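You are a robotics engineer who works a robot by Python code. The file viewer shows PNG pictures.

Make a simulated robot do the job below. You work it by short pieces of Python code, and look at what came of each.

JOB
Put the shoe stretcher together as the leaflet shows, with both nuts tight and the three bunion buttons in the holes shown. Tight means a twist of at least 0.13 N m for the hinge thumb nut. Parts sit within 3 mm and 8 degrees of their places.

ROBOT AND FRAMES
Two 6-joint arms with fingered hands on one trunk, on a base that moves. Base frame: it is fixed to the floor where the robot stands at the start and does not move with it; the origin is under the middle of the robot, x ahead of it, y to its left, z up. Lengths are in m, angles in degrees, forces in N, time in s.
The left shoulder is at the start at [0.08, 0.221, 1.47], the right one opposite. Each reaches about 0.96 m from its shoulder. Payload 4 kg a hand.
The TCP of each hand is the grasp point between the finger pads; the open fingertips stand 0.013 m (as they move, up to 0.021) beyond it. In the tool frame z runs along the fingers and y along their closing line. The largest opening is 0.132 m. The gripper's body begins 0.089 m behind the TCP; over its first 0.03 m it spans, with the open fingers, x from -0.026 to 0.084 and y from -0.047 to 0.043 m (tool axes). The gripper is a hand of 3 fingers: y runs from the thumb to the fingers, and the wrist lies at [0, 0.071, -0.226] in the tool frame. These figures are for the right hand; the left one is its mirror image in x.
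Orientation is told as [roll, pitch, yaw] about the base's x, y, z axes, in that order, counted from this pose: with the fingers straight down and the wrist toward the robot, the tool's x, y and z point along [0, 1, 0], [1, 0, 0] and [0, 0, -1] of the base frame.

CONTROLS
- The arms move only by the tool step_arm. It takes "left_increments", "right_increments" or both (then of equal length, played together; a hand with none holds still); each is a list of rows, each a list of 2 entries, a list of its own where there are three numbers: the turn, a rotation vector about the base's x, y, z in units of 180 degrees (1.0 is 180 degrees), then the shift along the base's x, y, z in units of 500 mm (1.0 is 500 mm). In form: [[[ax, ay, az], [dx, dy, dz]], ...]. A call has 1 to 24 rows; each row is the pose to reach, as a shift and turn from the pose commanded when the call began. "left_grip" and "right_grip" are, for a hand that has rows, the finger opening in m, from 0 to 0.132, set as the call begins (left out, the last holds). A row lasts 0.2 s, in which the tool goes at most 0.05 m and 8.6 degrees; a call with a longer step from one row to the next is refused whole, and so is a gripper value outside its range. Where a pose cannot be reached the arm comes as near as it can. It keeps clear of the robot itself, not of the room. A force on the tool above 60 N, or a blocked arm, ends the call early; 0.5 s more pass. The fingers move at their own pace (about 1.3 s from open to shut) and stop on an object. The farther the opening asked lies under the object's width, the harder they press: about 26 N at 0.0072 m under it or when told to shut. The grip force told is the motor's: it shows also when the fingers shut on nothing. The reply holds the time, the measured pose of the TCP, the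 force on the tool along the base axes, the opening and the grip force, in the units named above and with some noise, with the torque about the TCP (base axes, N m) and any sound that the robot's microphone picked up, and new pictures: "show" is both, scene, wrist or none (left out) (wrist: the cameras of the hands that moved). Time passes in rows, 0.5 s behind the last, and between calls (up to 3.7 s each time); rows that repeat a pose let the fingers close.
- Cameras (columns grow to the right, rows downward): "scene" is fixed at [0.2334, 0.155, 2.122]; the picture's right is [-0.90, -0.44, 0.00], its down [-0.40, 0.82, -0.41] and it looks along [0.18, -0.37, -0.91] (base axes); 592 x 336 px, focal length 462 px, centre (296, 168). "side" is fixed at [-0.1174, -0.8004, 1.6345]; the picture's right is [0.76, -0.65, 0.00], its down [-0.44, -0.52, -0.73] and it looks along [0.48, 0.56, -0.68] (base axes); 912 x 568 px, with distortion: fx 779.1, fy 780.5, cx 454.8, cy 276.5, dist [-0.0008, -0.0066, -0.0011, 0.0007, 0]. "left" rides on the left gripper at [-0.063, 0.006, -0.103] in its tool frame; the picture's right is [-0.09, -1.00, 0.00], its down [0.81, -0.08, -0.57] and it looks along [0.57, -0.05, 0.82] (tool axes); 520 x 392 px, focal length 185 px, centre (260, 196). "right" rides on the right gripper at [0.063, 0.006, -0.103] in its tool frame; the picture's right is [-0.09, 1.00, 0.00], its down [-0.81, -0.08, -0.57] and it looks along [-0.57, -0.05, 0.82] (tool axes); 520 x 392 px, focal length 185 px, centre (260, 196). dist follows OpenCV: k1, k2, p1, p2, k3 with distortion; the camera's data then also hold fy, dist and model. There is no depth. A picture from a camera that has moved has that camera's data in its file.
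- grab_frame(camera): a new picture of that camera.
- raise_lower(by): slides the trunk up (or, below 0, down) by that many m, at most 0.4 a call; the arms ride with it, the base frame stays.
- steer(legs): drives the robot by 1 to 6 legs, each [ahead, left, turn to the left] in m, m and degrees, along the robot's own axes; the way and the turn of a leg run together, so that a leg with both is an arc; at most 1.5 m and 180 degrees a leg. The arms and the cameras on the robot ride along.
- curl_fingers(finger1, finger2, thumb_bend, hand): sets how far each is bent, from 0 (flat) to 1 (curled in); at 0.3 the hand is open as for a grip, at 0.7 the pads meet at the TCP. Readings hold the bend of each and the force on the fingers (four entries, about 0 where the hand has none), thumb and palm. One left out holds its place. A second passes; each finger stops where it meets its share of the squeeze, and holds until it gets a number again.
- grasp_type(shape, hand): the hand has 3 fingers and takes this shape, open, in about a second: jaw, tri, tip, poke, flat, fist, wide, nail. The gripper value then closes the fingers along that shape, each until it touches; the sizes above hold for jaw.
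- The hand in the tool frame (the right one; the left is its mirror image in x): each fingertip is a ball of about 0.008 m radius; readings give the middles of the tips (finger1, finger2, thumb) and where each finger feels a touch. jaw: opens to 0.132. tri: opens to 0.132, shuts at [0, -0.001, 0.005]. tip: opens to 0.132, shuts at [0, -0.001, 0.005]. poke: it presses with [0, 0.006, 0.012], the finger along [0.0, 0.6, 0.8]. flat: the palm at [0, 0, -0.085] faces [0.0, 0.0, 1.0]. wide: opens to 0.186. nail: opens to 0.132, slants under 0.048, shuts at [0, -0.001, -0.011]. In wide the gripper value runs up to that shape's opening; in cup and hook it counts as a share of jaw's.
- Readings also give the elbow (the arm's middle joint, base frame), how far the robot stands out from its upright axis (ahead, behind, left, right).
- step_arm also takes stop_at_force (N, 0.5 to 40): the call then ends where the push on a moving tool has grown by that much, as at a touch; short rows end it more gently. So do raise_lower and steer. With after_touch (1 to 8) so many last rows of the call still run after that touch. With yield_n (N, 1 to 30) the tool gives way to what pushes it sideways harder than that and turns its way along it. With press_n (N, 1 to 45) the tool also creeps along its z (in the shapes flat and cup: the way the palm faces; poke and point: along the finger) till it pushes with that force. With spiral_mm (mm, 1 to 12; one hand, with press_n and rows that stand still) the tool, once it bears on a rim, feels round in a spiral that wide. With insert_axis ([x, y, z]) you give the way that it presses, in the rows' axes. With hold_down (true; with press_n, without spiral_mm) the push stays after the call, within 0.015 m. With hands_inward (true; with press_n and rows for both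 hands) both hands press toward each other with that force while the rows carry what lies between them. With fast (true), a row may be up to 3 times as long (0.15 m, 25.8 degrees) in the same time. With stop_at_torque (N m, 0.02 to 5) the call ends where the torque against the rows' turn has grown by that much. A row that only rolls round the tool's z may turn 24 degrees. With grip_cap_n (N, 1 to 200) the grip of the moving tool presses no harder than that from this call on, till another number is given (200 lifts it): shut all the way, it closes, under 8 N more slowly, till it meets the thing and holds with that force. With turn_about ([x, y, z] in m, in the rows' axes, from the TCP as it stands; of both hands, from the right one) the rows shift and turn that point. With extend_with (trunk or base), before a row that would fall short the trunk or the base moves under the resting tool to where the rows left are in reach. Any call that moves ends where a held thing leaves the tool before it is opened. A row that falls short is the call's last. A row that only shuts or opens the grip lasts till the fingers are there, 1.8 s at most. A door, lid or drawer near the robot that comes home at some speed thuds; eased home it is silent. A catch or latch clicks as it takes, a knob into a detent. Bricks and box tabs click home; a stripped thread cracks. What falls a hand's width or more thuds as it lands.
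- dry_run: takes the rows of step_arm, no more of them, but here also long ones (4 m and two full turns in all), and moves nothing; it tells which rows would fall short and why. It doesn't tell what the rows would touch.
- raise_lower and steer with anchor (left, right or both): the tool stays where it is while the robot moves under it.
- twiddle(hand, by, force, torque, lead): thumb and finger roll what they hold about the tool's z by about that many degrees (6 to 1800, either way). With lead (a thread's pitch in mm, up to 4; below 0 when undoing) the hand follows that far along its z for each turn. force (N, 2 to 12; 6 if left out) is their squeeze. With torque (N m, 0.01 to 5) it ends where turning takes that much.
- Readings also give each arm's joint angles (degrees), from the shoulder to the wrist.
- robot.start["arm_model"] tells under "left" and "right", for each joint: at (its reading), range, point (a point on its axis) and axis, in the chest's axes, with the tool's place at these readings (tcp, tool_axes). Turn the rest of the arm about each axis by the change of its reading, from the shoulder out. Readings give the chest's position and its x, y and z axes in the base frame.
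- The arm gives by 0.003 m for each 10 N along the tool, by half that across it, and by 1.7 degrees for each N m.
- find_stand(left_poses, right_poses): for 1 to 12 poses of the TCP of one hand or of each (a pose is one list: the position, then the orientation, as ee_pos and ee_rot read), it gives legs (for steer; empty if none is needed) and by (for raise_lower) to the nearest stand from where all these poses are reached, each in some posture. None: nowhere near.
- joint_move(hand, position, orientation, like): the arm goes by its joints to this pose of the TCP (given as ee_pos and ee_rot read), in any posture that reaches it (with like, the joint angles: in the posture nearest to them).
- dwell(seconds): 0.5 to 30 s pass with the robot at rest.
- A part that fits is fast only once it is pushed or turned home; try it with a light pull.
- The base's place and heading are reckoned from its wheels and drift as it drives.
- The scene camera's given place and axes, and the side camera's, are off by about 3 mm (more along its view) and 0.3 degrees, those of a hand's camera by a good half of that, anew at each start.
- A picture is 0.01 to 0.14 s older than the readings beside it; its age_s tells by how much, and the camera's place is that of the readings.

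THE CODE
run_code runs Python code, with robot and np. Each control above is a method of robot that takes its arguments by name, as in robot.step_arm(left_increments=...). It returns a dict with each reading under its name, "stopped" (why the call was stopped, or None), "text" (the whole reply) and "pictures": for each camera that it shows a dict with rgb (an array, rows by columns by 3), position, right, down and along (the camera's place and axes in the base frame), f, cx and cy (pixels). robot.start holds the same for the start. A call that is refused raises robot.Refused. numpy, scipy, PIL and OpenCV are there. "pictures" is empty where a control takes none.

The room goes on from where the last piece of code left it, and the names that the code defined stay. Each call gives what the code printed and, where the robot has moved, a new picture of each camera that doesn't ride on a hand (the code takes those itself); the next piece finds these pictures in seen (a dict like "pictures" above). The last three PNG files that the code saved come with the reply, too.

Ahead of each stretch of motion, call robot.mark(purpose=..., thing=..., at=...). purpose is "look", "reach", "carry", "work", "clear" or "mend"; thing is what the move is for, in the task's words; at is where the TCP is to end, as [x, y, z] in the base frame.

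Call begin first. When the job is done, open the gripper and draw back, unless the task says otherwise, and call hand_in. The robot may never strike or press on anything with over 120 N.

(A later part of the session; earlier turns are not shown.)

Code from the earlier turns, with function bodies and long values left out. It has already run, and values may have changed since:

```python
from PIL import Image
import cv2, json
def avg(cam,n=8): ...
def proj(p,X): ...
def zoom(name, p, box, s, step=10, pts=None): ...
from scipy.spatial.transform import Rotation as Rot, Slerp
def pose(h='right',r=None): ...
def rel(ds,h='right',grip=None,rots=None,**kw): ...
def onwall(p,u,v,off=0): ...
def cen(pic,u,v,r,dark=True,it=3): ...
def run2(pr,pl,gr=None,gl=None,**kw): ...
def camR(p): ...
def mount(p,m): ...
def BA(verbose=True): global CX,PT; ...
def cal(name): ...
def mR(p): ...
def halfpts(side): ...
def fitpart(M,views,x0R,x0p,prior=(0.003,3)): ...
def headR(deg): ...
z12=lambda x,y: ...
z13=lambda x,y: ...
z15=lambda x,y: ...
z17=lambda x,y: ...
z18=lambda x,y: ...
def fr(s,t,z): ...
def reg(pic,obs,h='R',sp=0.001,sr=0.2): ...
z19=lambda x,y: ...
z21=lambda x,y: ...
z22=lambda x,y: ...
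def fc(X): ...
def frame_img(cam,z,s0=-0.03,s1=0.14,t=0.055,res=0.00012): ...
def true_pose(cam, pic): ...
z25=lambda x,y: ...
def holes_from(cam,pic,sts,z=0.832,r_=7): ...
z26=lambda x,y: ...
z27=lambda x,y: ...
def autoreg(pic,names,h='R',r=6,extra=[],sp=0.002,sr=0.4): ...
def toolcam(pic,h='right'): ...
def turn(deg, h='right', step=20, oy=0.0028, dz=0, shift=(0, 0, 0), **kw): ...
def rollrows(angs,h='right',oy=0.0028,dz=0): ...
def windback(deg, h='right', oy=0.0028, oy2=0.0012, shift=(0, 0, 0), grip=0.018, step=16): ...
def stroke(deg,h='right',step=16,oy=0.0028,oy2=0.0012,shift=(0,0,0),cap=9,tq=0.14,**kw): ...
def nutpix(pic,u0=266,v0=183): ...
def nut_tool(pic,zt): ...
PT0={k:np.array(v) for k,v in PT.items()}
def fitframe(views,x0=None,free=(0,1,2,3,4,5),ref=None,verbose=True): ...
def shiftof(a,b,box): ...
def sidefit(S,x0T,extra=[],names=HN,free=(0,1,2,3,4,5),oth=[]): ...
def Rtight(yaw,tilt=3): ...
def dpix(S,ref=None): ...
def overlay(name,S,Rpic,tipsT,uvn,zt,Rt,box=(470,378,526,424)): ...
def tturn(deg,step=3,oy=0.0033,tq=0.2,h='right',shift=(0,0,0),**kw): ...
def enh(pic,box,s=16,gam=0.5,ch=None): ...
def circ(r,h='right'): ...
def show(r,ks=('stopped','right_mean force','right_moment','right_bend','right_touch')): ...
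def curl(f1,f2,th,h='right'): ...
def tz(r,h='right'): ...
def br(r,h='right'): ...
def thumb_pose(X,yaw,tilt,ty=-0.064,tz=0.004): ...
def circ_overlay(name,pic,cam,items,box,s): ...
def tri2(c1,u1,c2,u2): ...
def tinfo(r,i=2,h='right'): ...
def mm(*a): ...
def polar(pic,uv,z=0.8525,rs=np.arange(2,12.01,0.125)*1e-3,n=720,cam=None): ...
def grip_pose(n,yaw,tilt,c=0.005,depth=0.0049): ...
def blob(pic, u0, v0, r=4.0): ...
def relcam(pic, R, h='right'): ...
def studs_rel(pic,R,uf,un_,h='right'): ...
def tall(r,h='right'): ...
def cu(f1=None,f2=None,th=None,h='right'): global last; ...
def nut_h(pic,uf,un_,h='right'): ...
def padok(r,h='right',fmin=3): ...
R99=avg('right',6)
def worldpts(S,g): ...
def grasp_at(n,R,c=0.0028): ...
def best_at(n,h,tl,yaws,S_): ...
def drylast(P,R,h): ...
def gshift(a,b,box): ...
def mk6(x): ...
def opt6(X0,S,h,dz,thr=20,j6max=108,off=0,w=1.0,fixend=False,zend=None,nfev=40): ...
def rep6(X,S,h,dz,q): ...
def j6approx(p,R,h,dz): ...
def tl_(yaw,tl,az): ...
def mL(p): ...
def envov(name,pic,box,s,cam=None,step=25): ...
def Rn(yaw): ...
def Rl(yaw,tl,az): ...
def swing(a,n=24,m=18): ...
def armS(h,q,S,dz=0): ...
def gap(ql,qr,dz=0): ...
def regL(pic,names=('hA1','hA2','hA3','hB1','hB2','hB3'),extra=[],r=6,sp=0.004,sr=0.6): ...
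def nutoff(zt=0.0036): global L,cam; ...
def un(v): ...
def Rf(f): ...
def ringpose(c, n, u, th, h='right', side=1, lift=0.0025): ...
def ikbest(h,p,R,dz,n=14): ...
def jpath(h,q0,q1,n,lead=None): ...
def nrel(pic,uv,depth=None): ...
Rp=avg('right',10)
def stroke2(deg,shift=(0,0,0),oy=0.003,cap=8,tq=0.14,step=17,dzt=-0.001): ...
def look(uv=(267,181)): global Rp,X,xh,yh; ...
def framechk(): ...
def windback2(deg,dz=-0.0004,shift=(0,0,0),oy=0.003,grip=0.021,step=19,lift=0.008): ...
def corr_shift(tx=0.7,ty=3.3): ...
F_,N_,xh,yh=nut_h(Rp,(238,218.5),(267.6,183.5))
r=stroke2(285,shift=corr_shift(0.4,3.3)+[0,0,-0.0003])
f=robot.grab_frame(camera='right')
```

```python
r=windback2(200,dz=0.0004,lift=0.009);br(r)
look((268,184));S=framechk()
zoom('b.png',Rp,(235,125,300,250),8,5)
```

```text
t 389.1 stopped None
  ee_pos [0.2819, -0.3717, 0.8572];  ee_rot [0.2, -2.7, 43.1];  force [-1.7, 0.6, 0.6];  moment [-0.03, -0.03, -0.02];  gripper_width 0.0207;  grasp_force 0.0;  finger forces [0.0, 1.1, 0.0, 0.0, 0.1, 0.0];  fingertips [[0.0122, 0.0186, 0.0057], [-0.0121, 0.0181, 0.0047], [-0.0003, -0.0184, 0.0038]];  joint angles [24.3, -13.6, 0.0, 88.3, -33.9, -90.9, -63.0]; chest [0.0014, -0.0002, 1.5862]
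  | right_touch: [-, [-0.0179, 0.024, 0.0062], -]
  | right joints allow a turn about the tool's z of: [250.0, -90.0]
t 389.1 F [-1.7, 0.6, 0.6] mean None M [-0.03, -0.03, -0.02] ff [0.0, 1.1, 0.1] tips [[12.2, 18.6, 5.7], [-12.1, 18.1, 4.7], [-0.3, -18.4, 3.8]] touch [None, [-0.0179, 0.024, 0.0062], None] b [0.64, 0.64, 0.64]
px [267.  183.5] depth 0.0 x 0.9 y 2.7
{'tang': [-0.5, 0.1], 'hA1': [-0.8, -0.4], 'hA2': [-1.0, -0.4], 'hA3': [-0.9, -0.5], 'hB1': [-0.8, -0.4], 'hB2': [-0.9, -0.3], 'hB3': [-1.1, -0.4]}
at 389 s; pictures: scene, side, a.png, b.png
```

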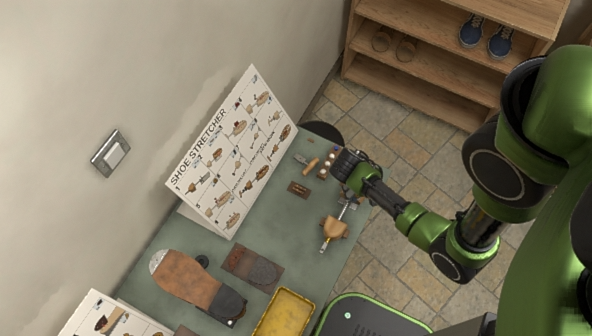

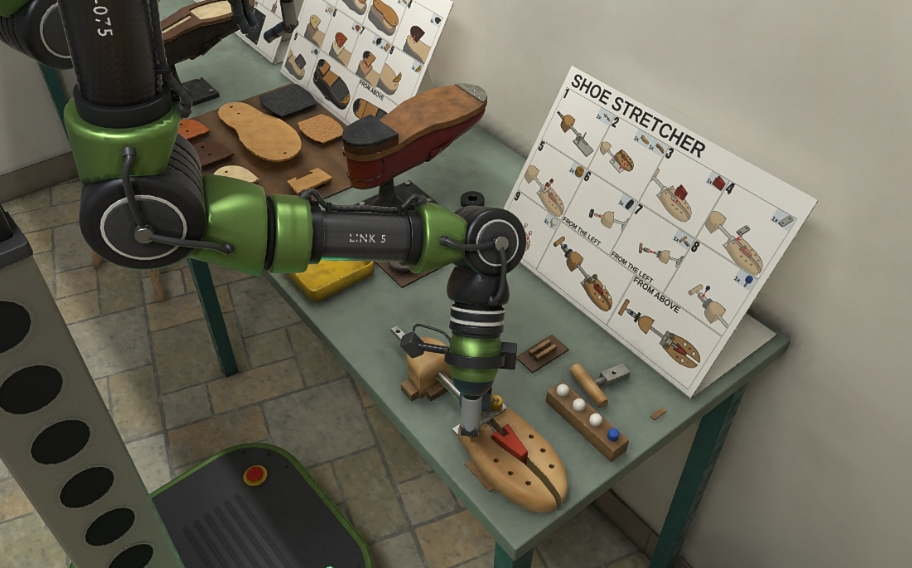

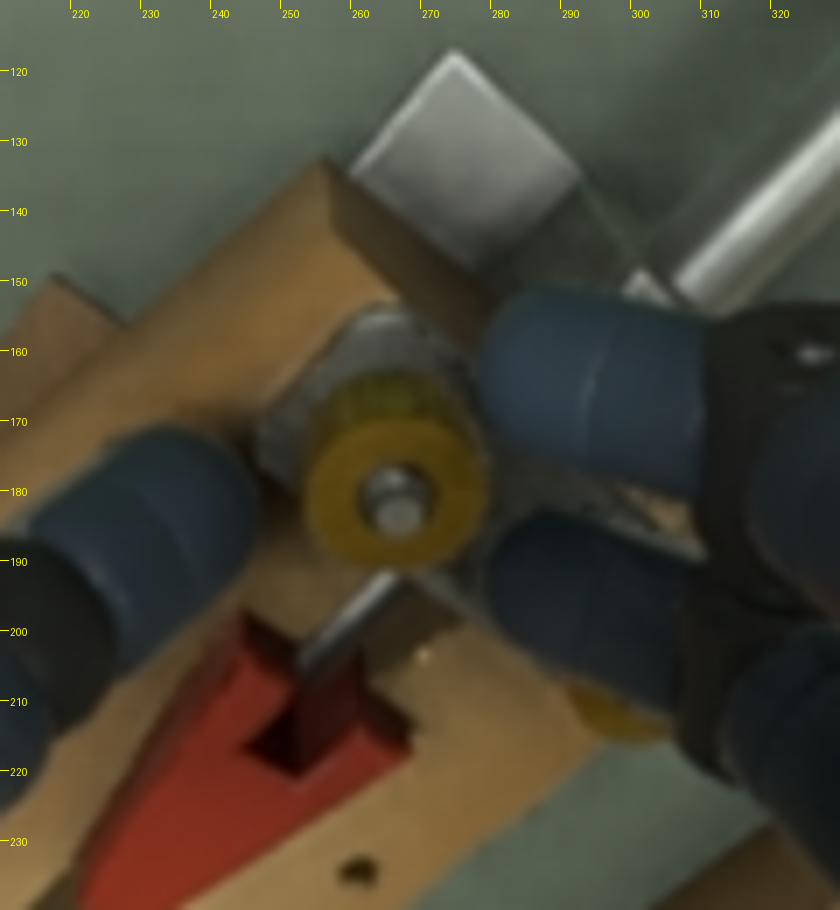

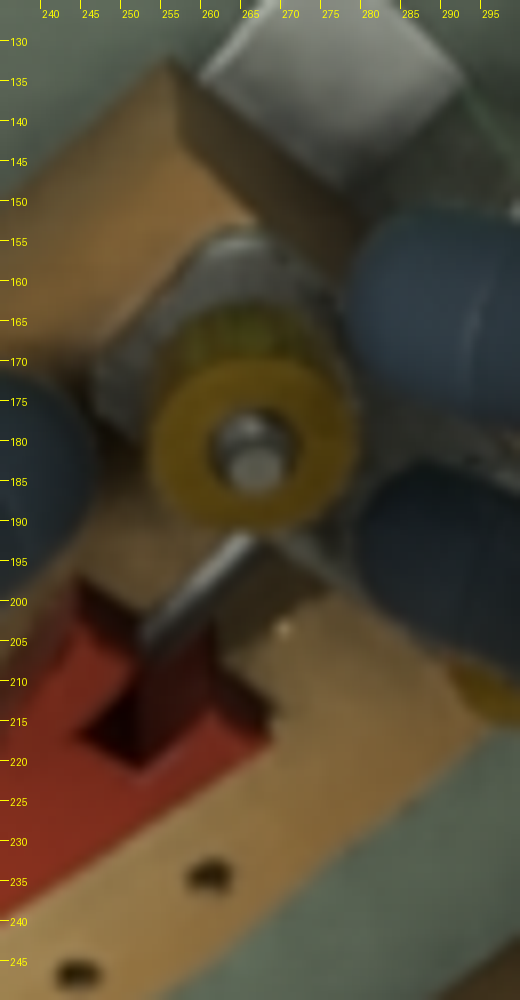

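```python
r=stroke2(124,shift=(0*xh-0.4*yh)*1e-3,tq=0.07,step=14);br(r);tall(r);print(padok(r,fmin=1))
look((268,184));S=framechk()
```

```text
t 392.7 stopped stopped in row 11 (right hand): the torque grew by the amount asked; the commanded pose is now the measured one
  ee_pos [0.2829, -0.3661, 0.8571];  ee_rot [-0.3, -2.7, -41.2];  force [-0.2, 2.0, 1.4];  moment [0.02, -0.02, 0.04];  gripper_width 0.0087;  grasp_force 7.6;  finger forces [5.2, 5.0, 0.0, 0.0, 6.6, 0.0];  fingertips [[0.0111, 0.0111, 0.0035], [-0.0116, 0.0126, 0.0047], [-0.0002, -0.0119, 0.0041]];  joint angles [36.9, -7.7, 0.0, 83.0, 2.6, -112.5, 4.5]; chest [0.0016, 0.0, 1.5862]
  | right_touch: [[0.0069, 0.0088, 0.0062], [-0.0081, 0.0088, 0.0069], [-0.0012, -0.0045, 0.0048]]
  | right joints allow a turn about the tool's z of: [140.0, -150.0]
  | stopped in row 11 (right hand): the torque grew by the amount asked; the commanded pose is now the measured one
t 392.7 F [-0.2, 2.0, 1.4] mean None M [0.02, -0.02, 0.04] ff [5.2, 5.0, 6.6] tips [[11.1, 11.1, 3.5], [-11.6, 12.6, 4.7], [-0.2, -11.9, 4.1]] touch [[0.0069, 0.0088, 0.0062], [-0.0081, 0.0088, 0.0069], [-0.0012, -0.0045, 0.0048]] b [0.69, 0.67, 0.68]
   0 ball depth 3.0 touch depth 5.8 dist 5.5
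   1 ball depth 4.0 touch depth 6.4 dist 5.6
   2 ball depth 4.7 touch depth 5.0 dist 7.5
   circ (array([-0.0009,  0.0027]), 0.0146)
True
px [268.9 184.3] depth -0.1 x 0.2 y 3.9
{'tang': [1.1, -0.6], 'hA1': [-0.4, -0.9], 'hA2': [-0.7, -0.7], 'hA3': [-0.8, -0.7], 'hB1': [-0.4, -0.7], 'hB2': [-0.6, -0.8], 'hB3': [-1.2, -0.8]}
at 393 s; pictures: scene, side, a.png
```

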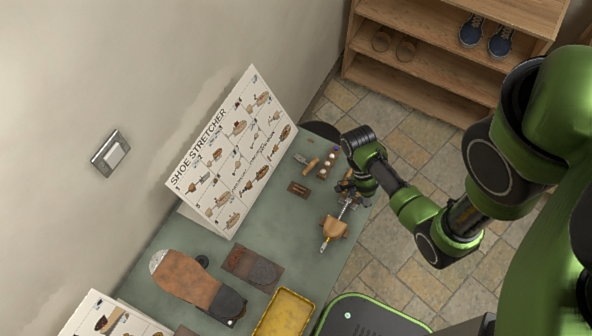

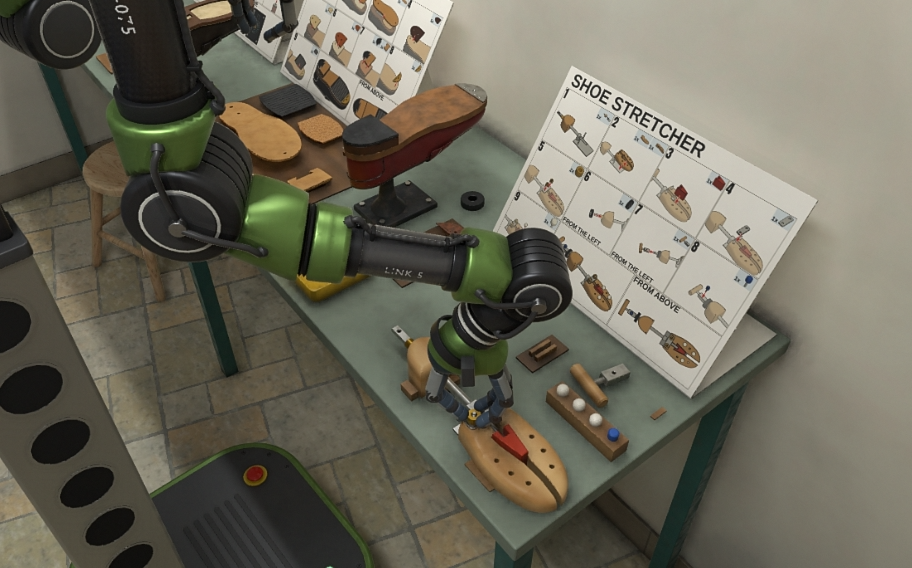

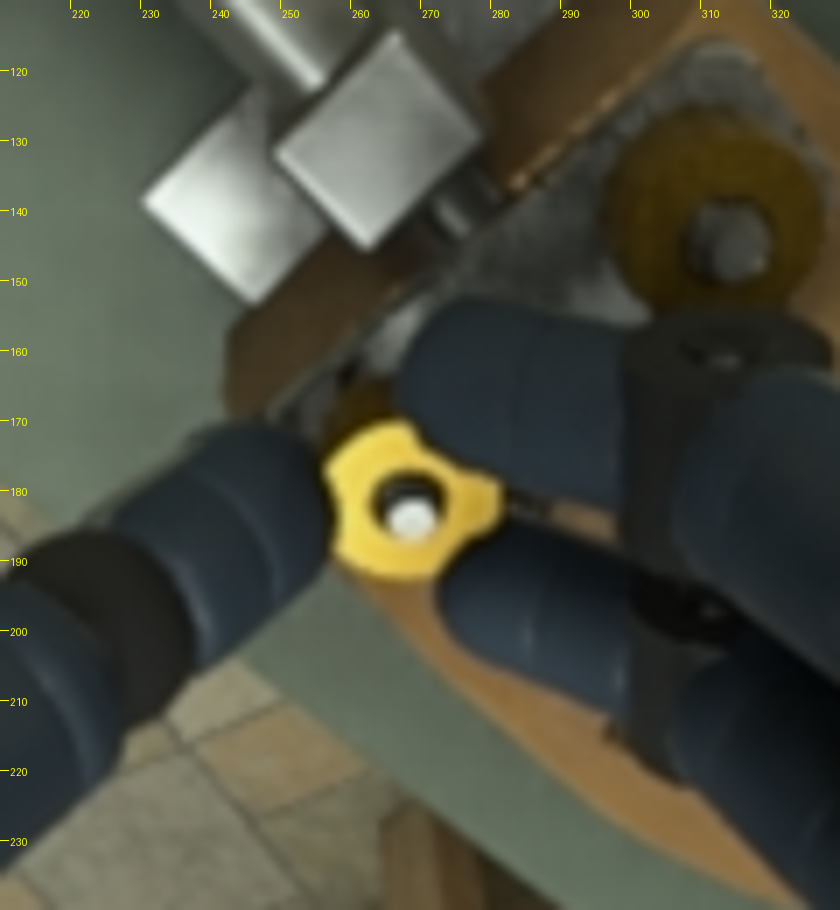

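```python
p,R=pose();RT=Rtight(-81,6.5);dv=Rot.from_matrix(RT@R.T).as_rotvec()*180/np.pi;print(dv)
piv=0.0*xh+0.0038*yh
us=np.array([0,0.12,0.32,0.52,0.72,0.88,0.97,1.0]);zs=[0.001,0.005,0.008,0.008,0.007,0.004,0.001,0.0]
r=rel([[0,0,z] for z in zs],grip=0.024,rots=[dv*u for u in us],turn_about=piv.tolist());br(r)
look((269,184));S=framechk()
```

```text
[ -3.247  -2.141 -39.761]
t 394.6 stopped None
  ee_pos [0.2855, -0.3657, 0.8554];  ee_rot [-0.3, -6.3, -80.9];  force [0.5, 0.7, -0.6];  moment [0.0, 0.02, -0.03];  gripper_width 0.0237;  grasp_force 0.0;  finger forces [0.0, 0.0, 0.0, 0.0, 0.1, 0.0];  fingertips [[0.0115, 0.0207, 0.0051], [-0.0119, 0.0203, 0.0056], [-0.0005, -0.021, 0.0039]];  joint angles [42.0, -11.5, 0.0, 87.0, 20.7, -102.2, 38.6]; chest [0.0017, -0.0004, 1.5862]
  | right joints allow a turn about the tool's z of: [90.0, -200.0]
t 394.6 F [0.5, 0.7, -0.6] mean None M [0.0, 0.02, -0.03] ff [0.0, 0.0, 0.1] tips [[11.5, 20.7, 5.1], [-11.9, 20.3, 5.6], [-0.5, -21.0, 3.9]] touch None b [0.63, 0.63, 0.63]
px [269.  184.4] depth -1.8 x 1.0 y 3.8
{'tang': [1.2, -0.4], 'hA1': [-0.3, -0.8], 'hA2': [-0.7, -0.7], 'hA3': [-0.7, -0.6], 'hB1': [-0.4, -0.6], 'hB2': [-0.5, -0.8], 'hB3': [-1.0, -0.8]}
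at 395 s; pictures: scene, side, a.png
```

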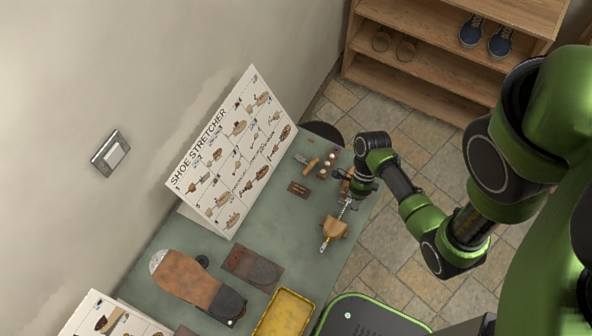

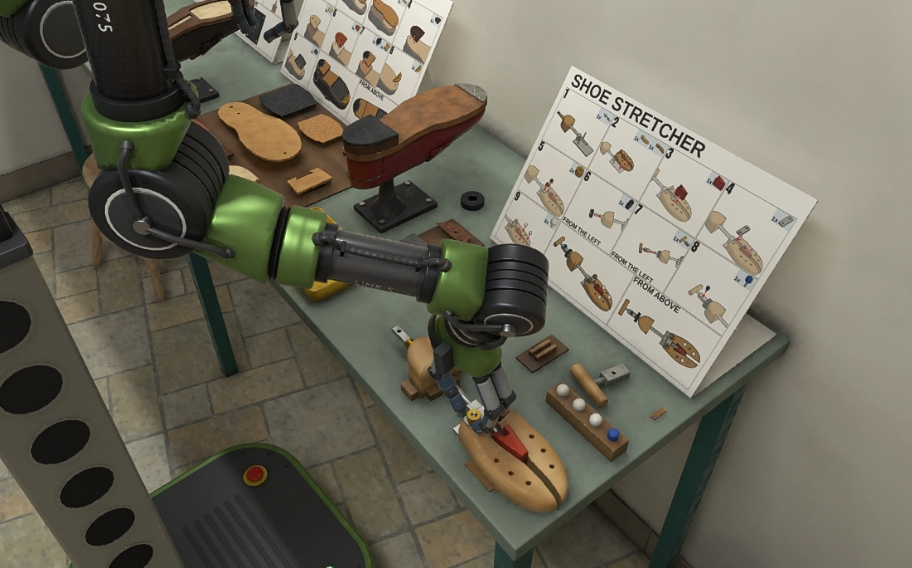

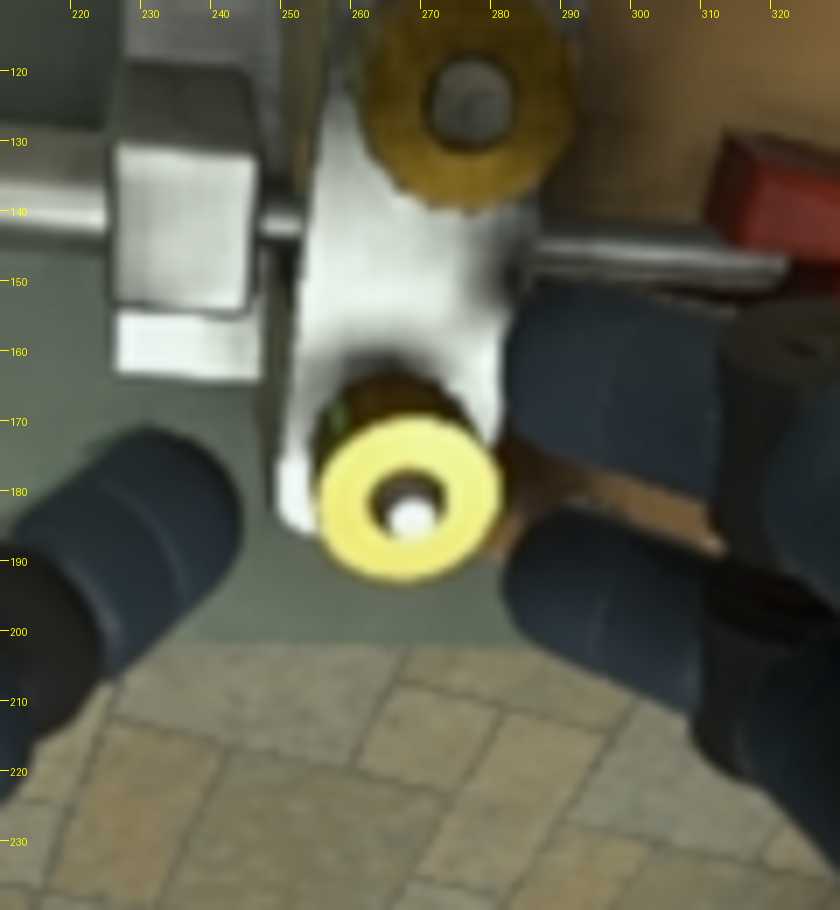

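```python
HN6=['hA1','hA2','hA3','hB1','hB2','hB3']
def regR(pic,extra=[],r=7):
    c0=mR(pic);obs=[]
    for n in HN6:
        u,v=proj(c0,PT0[n]);c_=cen(pic,u,v,r+2);c_=cen(pic,*c_,r);obs.append((PT0[n],c_))
    print([np.round(o[1],1).tolist() for o in obs])
    return reg(pic,obs+list(extra),'R',0.004,0.6)
Rp=avg('right',12)
c1=regR(Rp,[(PT0['studN'],blob(Rp,269,184.4))]);print(c1['position'],Rp['position'])
c2=regR(R99,[(PT0['studF'],blob(R99,270,184.4))]);print(c2['position'],R99['position'])
print(c1['position']-PT0['studN'],c2['position']-PT0['studF'])
im=Image.new('RGB',(1040,392*1));im.paste(Image.fromarray(Rp['rgb']),(0,0));im.paste(Image.fromarray(R99['rgb']),(520,0));im.resize((1560,588)).save('a.png')
zoom('b.png',R99,(210,110,330,240),7)
```

```text
[[331.4, 187.4], [361.0, 198.7], [385.3, 186.9], [357.0, 108.6], [387.2, 115.7], [410.0, 129.0]]
reg [-18.1   4.4  -5.8] [-1.53 -7.67  2.84] res px [-0.9  2.5 -2.  -9.5  2.4 -4.1  0.7  0.4  0.9  2.7  1.4  4.4 -2.2  1.9]
[ 0.3267 -0.3476  0.9518] [ 0.3454 -0.3519  0.9587]
[[325.4, 200.2], [344.3, 214.8], [362.8, 198.9], [332.6, 157.8], [365.7, 163.8], [386.7, 173.4]]
reg [17.7 -3.9 13.5] [ 3.58  3.16 -2.49] res px [-6.   8.9 -1.6 -6.9  4.   4.   4.6  0.6 -2.4 -1.6 -1.9 -3.2  2.1 -0.8]
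[ 0.3981 -0.3549  0.9718] [ 0.381  -0.3508  0.9594]
[0.0416 0.022  0.0946] [0.0768 0.0164 0.1146]
at 395 s; pictures: a.png, b.png
```

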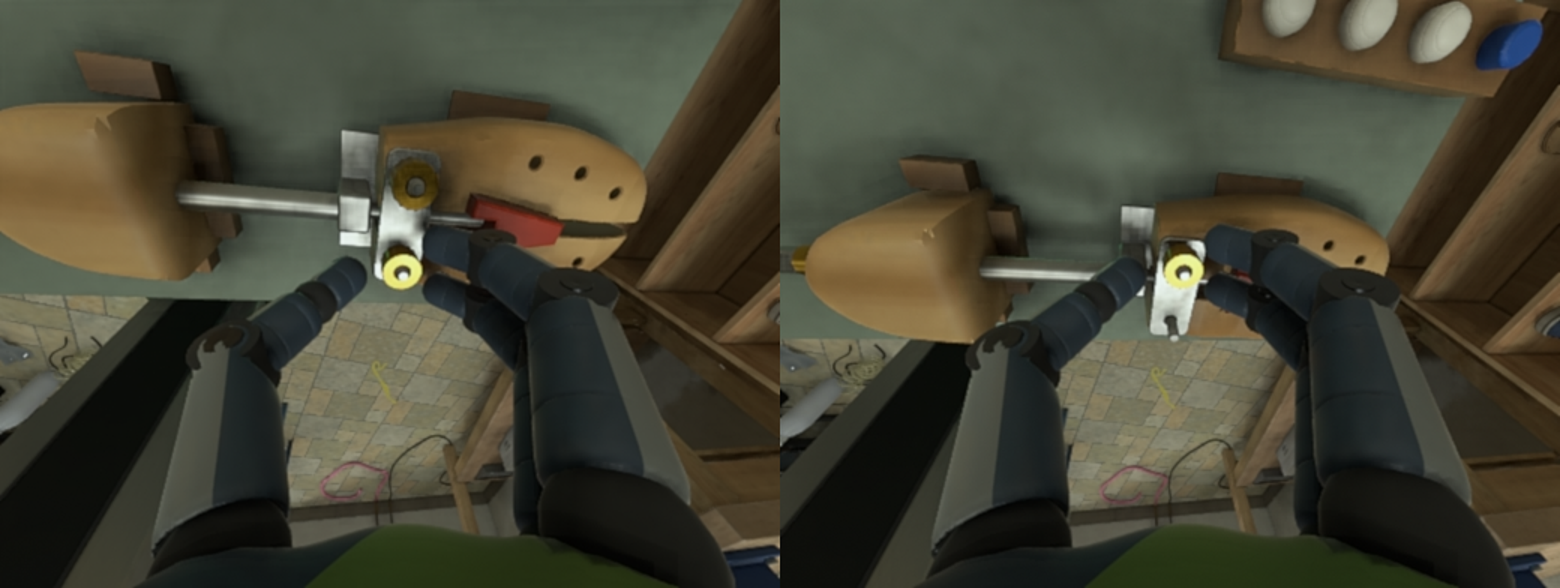

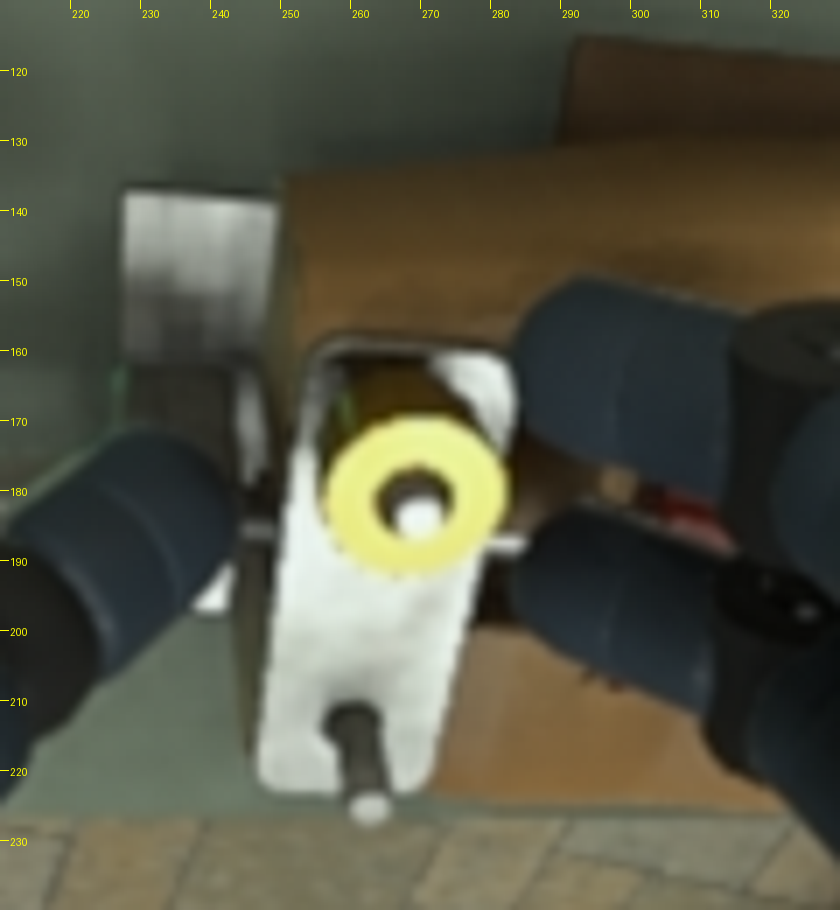

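```python
def nutfit(pic,u0=269,v0=181):
    g=cv2.resize(pic['rgb'].astype(np.float32),None,fx=8,fy=8,interpolation=cv2.INTER_CUBIC)
    x0,y0=int((u0-17)*8),int((v0-17)*8);w=g[y0:y0+272,x0:x0+272];y=w[...,1]-w[...,2]
    th=0.55*np.percentile(y,85);m=((y>th)&(w[...,1]>0.55*np.percentile(w[...,1],80))).astype(np.uint8)
    cs,hi=cv2.findContours(m,cv2.RETR_CCOMP,cv2.CHAIN_APPROX_NONE)
    c=max(cs,key=cv2.contourArea);e=cv2.fitEllipse(c)
    return np.array([(e[0][0]+x0+.5)/8,(e[0][1]+y0+.5)/8]),np.array(e[1])/8
for n_,pic in (('R99',R99),('now',Rp)):
    c_,ax=nutfit(pic);b=blob(pic,269.5,184.4);print(n_,c_.round(2),ax.round(2),b.round(2),(b-c_).round(2))
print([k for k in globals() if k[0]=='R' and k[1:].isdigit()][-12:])
for k in ('R100','R101','R102','R103'):
    if k in globals():
        try:
            pic=globals()[k];c_,ax=nutfit(pic);b=blob(pic,269.5,184.4);print(k,c_.round(2),ax.round(2),b.round(2),(b-c_).round(2))
        except Exception as e: print(k,e)
```

```text
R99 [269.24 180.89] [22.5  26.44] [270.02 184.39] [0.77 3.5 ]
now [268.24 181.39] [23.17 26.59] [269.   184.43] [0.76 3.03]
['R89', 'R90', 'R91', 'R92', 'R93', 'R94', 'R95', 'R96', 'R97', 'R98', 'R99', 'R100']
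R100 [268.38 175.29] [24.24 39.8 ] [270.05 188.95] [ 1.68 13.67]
at 395 s; pictures: none, as the robot has not moved
```

```python
robot.mark(purpose='work',thing='second hinge thumb nut',at=[0.2855,-0.3657,0.856])
r=rel([[0,0,0]]*4,grip=0.001,grip_cap_n=22);br(r);tall(r);ok=padok(r);print(ok)
if ok:
    p,R=pose()
    r=rel([[0,0,-0.0003]]*4,rots=[[0,0,-a] for a in (7,25,25,25)],turn_about=(R@np.array([0,0.0031,0.004])).tolist(),fast=True);br(r);tall(r);print(padok(r))
look((269,184));S=framechk()
```

```text
t 396.3 stopped None
  ee_pos [0.2855, -0.3654, 0.8552];  ee_rot [-0.3, -6.3, -80.8];  force [-0.1, 2.4, 0.1];  moment [-0.04, 0.0, 0.02];  gripper_width 0.0091;  grasp_force 21.4;  finger forces [11.2, 12.9, 0.0, 0.0, 20.2, 0.0];  fingertips [[0.012, 0.0116, 0.0044], [-0.0122, 0.0126, 0.0048], [0.0003, -0.0113, 0.0027]];  joint angles [42.0, -11.6, 0.0, 87.0, 20.7, -102.1, 38.5]; chest [0.0018, -0.0002, 1.5862]
  | left_mean force: [0.08, -0.07, 0.1]
  | right_mean force: [0.26, 0.15, 0.2]
  | right_touch: [[0.0064, 0.0099, 0.0051], [-0.0081, 0.009, 0.005], [0.0007, -0.0046, 0.0036]]
  | right joints allow a turn about the tool's z of: [90.0, -200.0]
t 396.3 F [-0.1, 2.4, 0.1] mean [0.26, 0.15, 0.2] M [-0.04, 0.0, 0.02] ff [11.2, 12.9, 20.2] tips [[12.0, 11.6, 4.4], [-12.2, 12.6, 4.8], [0.3, -11.3, 2.7]] touch [[0.0064, 0.0099, 0.0051], [-0.0081, 0.009, 0.005], [0.0007, -0.0046, 0.0036]] b [0.69, 0.68, 0.68]
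   0 ball depth 3.2 touch depth 4.0 dist 5.9
   1 ball depth 3.3 touch depth 3.9 dist 5.5
   2 ball depth 3.9 touch depth 4.1 dist 6.8
   circ (array([-0.0005,  0.0035]), 0.0148)
True
t 397.7 stopped None
  ee_pos [0.285, -0.3642, 0.8594];  ee_rot [-0.1, -6.6, -106.2];  force [-1.8, 1.1, 7.0];  moment [0.11, 0.03, 0.05];  gripper_width 0.0079;  grasp_force 16.8;  finger forces [9.6, 9.1, 0.0, 0.0, 21.8, 0.0];  fingertips [[0.0116, 0.0108, 0.0044], [-0.0116, 0.0094, 0.0056], [0.0, -0.005, -0.0004]];  joint angles [44.2, -13.9, 0.0, 89.5, 29.1, -92.6, 58.9]; chest [0.0008, 0.0004, 1.5879]
  | left_mean force: [-0.11, -0.21, 0.12]
  | right_mean force: [-0.95, 1.99, 6.75]
  | right_touch: [[0.0079, 0.0091, 0.0112], [-0.0064, 0.0077, 0.0111], [0.0012, -0.0037, 0.0076]]
  | right joints allow a turn about the tool's z of: [80.0, -230.0]
t 397.7 F [-1.8, 1.1, 7.0] mean [-0.95, 1.99, 6.75] M [0.11, 0.03, 0.05] ff [9.6, 9.1, 21.8] tips [[11.6, 10.8, 4.4], [-11.6, 9.4, 5.6], [0.0, -5.0, -0.4]] touch [[0.0079, 0.0091, 0.0112], [-0.0064, 0.0077, 0.0111], [0.0012, -0.0037, 0.0076]] b [0.68, 0.69, 0.79]
   0 ball depth 3.1 touch depth 10.1 dist 7.9
   1 ball depth 4.5 touch depth 10.1 dist 7.8
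   2 ball depth 0.2 touch depth 8.0 dist 8.2
   circ (array([0.0002, 0.007 ]), 0.012)
True
px [270.2 180.5] depth 2.2 x 1.3 y 5.2
{'tang': [1.1, -0.4], 'hA1': [-0.4, -0.9], 'hA2': [-0.7, -0.7], 'hA3': [-0.7, -0.7], 'hB1': [-0.4, -0.7], 'hB2': [-0.4, -0.8], 'hB3': [-1.0, -0.8]}
at 398 s; pictures: scene, side, a.png
```

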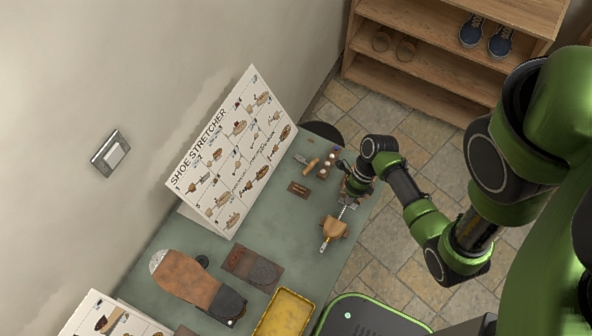

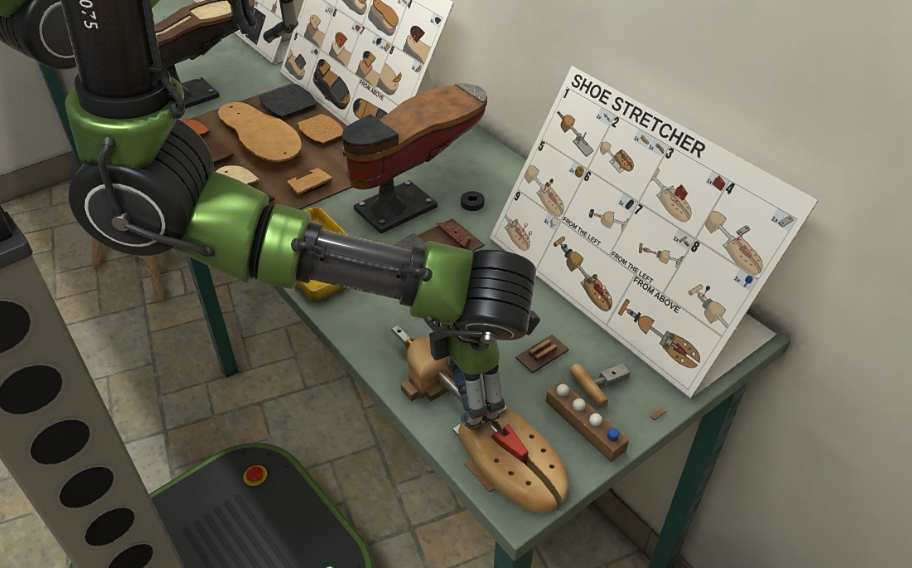

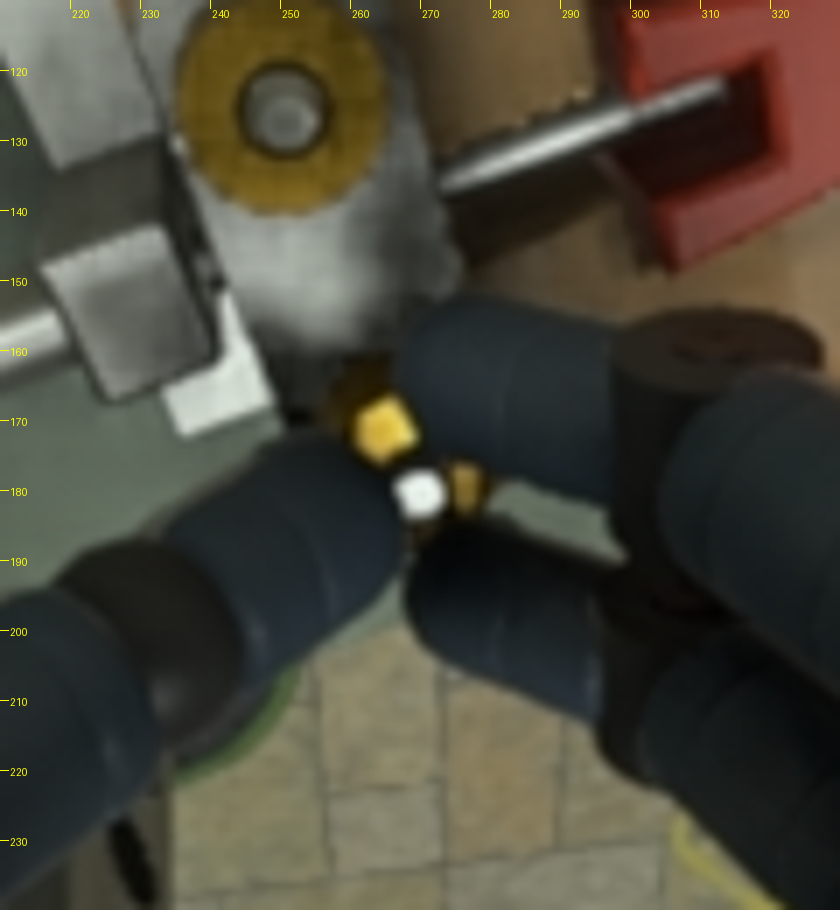

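```python
robot.mark(purpose='mend',thing='second hinge thumb nut',at=[0.2855,-0.3657,0.8545])
p,R=pose()
r=rel([[0,0,0.003],[0,0,0.003],[0,0,0.002],[0,0,0.001],[0,0,0],[0,0,-0.0008]],grip=0.024,rots=[[0,0,a] for a in (0,0,7,15,22,25)],turn_about=(R@np.array([0,0.0031,0.004])).tolist());br(r)
look((269,185));S=framechk()
Rp=avg('right',12);c_,ax=nutfit(Rp);b=blob(Rp,269.5,185);print(c_.round(2),ax.round(2),b.round(2),(b-c_).round(2))
```

```text
t 399.3 stopped None
  ee_pos [0.2843, -0.3645, 0.856];  ee_rot [0.0, -6.5, -81.1];  force [0.0, -1.0, -0.5];  moment [0.01, 0.0, -0.02];  gripper_width 0.024;  grasp_force 0.0;  finger forces [0.0, 0.0, 0.0, 0.1, 0.0, 0.0];  fingertips [[0.0117, 0.0199, 0.0055], [-0.0114, 0.02, 0.0052], [0.0, -0.0208, 0.0035]];  joint angles [42.0, -11.8, 0.0, 87.2, 20.9, -101.6, 38.4]; chest [0.0013, 0.0011, 1.5877]
  | right joints allow a turn about the tool's z of: [90.0, -200.0]
t 399.3 F [0.0, -1.0, -0.5] mean None M [0.01, 0.0, -0.02] ff [0.0, 0.0, 0.0] tips [[11.7, 19.9, 5.5], [-11.4, 20.0, 5.2], [0.0, -20.8, 3.5]] touch None b [0.63, 0.63, 0.63]
px [269.9 184.9] depth -1.2 x 0.1 y 4.4
{'tang': [1.1, -0.4], 'hA1': [-0.3, -0.8], 'hA2': [-0.7, -0.7], 'hA3': [-0.7, -0.6], 'hB1': [-0.4, -0.6], 'hB2': [-0.5, -0.8], 'hB3': [-1.0, -0.8]}
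[269.03 182.08] [23.2  26.76] [269.84 184.9 ] [0.81 2.83]
at 399 s; pictures: scene, side, a.png
```

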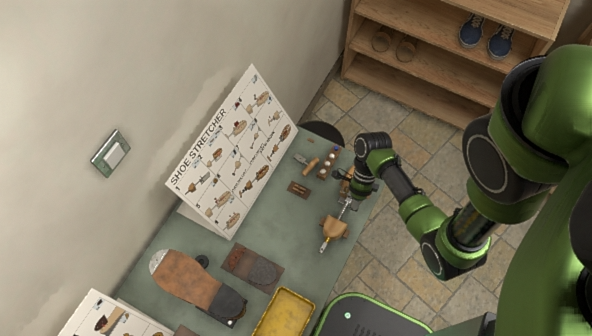

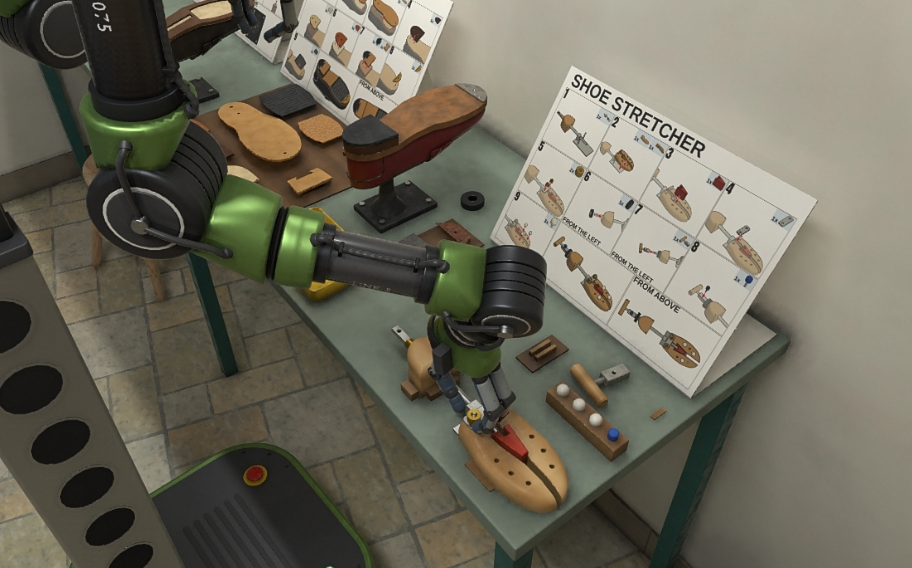

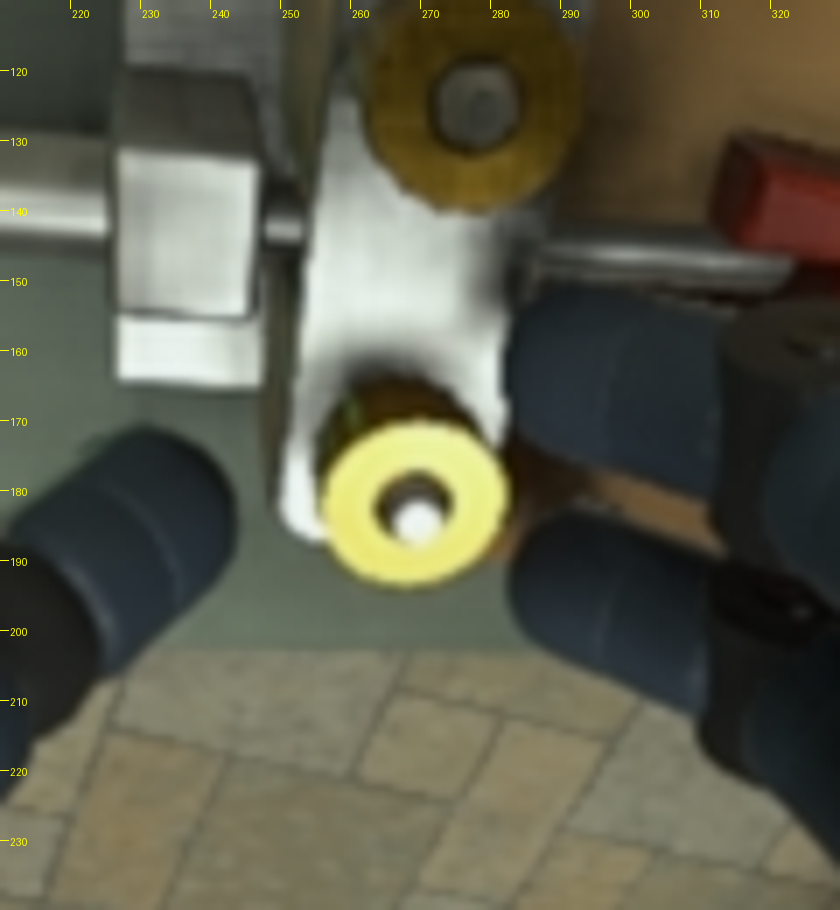

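```python
robot.mark(purpose='work',thing='second hinge thumb nut',at=[0.2845,-0.3648,0.855])
r=rel([[0,0,0]]*4,grip=0.001,grip_cap_n=22);br(r);tall(r);ok=padok(r);print(ok)
```

```text
t 401.1 stopped None
  ee_pos [0.2841, -0.3633, 0.8564];  ee_rot [0.0, -6.5, -81.1];  force [0.0, 4.9, 2.4];  moment [-0.01, -0.02, -0.04];  gripper_width 0.0041;  grasp_force 19.3;  finger forces [8.9, 9.7, 0.0, 0.0, 19.8, 0.0];  fingertips [[0.0121, 0.009, 0.0054], [-0.0114, 0.0095, 0.0053], [-0.0002, -0.0043, 0.0007]];  joint angles [42.0, -11.9, 0.0, 87.3, 20.9, -101.7, 38.6]; chest [0.0017, 0.0006, 1.5855]
  | left_mean force: [-0.08, -0.12, -0.12]
  | right_mean force: [0.06, 1.76, 1.36]
  | right_touch: [[0.0082, 0.0072, 0.0127], [-0.0067, 0.01, 0.0133], [-0.0006, -0.0027, 0.006]]
  | right joints allow a turn about the tool's z of: [90.0, -200.0]
t 401.1 F [0.0, 4.9, 2.4] mean [0.06, 1.76, 1.36] M [-0.01, -0.02, -0.04] ff [8.9, 9.7, 19.8] tips [[12.1, 9.0, 5.4], [-11.4, 9.5, 5.3], [-0.2, -4.3, 0.7]] touch [[0.0082, 0.0072, 0.0127], [-0.0067, 0.01, 0.0133], [-0.0006, -0.0027, 0.006]] b [0.7, 0.69, 0.75]
   0 ball depth 4.3 touch depth 11.8 dist 8.5
   1 ball depth 4.2 touch depth 12.1 dist 9.3
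   2 ball depth 1.2 touch depth 6.3 dist 5.6
   circ (array([0.0003, 0.0076]), 0.0119)
False
at 401 s; pictures: scene, side
```

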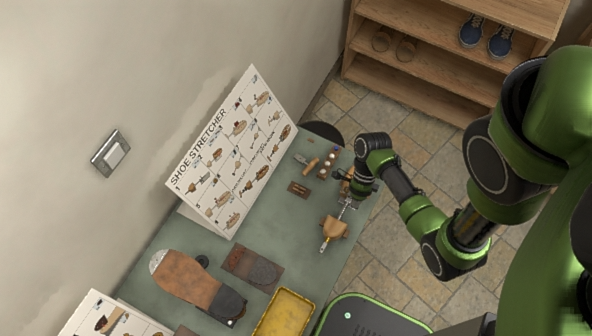

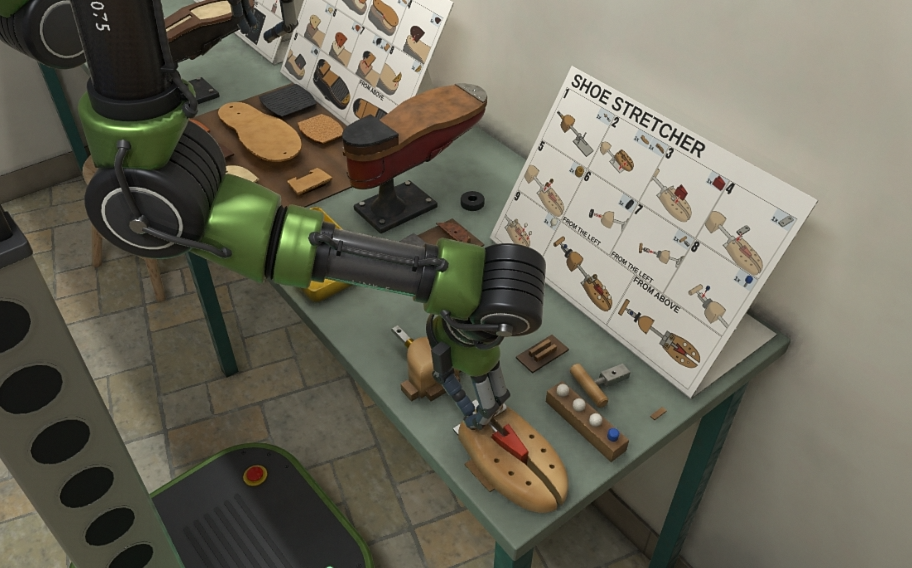

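```python
robot.mark(purpose='mend',thing='second hinge thumb nut',at=[0.2845,-0.3648,0.8555])
p,R=pose();RT=Rtight(-81,9.5);dv=Rot.from_matrix(RT@R.T).as_rotvec()*180/np.pi;print(dv)
s=0.0004*yh+[0,0,0.0008]
r=rel([[0,0,0],[0,0,0.0005],s,s],grip=0.024,rots=[dv*u for u in (0,0,0.7,1)],turn_about=(R@np.array([0,0.012,0.006])).tolist());br(r)
look((269,184));S=framechk()
Rp=avg('right',12);c_,ax=nutfit(Rp);b=blob(Rp,269.5,184);print(c_.round(2),ax.round(2),b.round(2),(b-c_).round(2))
```

```text
[-2.9635 -0.4667  0.1   ]
t 403.9 stopped None
  ee_pos [0.2844, -0.3662, 0.8558];  ee_rot [-0.2, -9.5, -80.8];  force [0.4, 0.5, -0.6];  moment [-0.01, -0.01, 0.01];  gripper_width 0.0245;  grasp_force 0.1;  finger forces [0.1, 0.0, 0.0, 0.1, 0.0, 0.1];  fingertips [[0.0128, 0.0193, 0.0041], [-0.0115, 0.02, 0.0052], [-0.0003, -0.0214, 0.0045]];  joint angles [40.3, -13.2, 0.0, 88.7, 19.5, -99.1, 39.5]; chest [0.0016, -0.0017, 1.5869]
  | right joints allow a turn about the tool's z of: [80.0, -210.0]
t 403.9 F [0.4, 0.5, -0.6] mean None M [-0.01, -0.01, 0.01] ff [0.1, 0.0, 0.0] tips [[12.8, 19.3, 4.1], [-11.5, 20.0, 5.2], [-0.3, -21.4, 4.5]] touch None b [0.63, 0.63, 0.63]
px [269.3 184.7] depth -1.4 x 0.3 y 3.9
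{'tang': [1.0, -0.3], 'hA1': [-0.3, -0.9], 'hA2': [-0.5, -0.8], 'hA3': [-0.5, -0.7], 'hB1': [-0.3, -0.7], 'hB2': [-0.3, -0.8], 'hB3': [-0.9, -0.8]}
[268.33 181.9 ] [23.04 26.66] [269.25 184.73] [0.93 2.83]
at 404 s; pictures: scene, side, a.png
```

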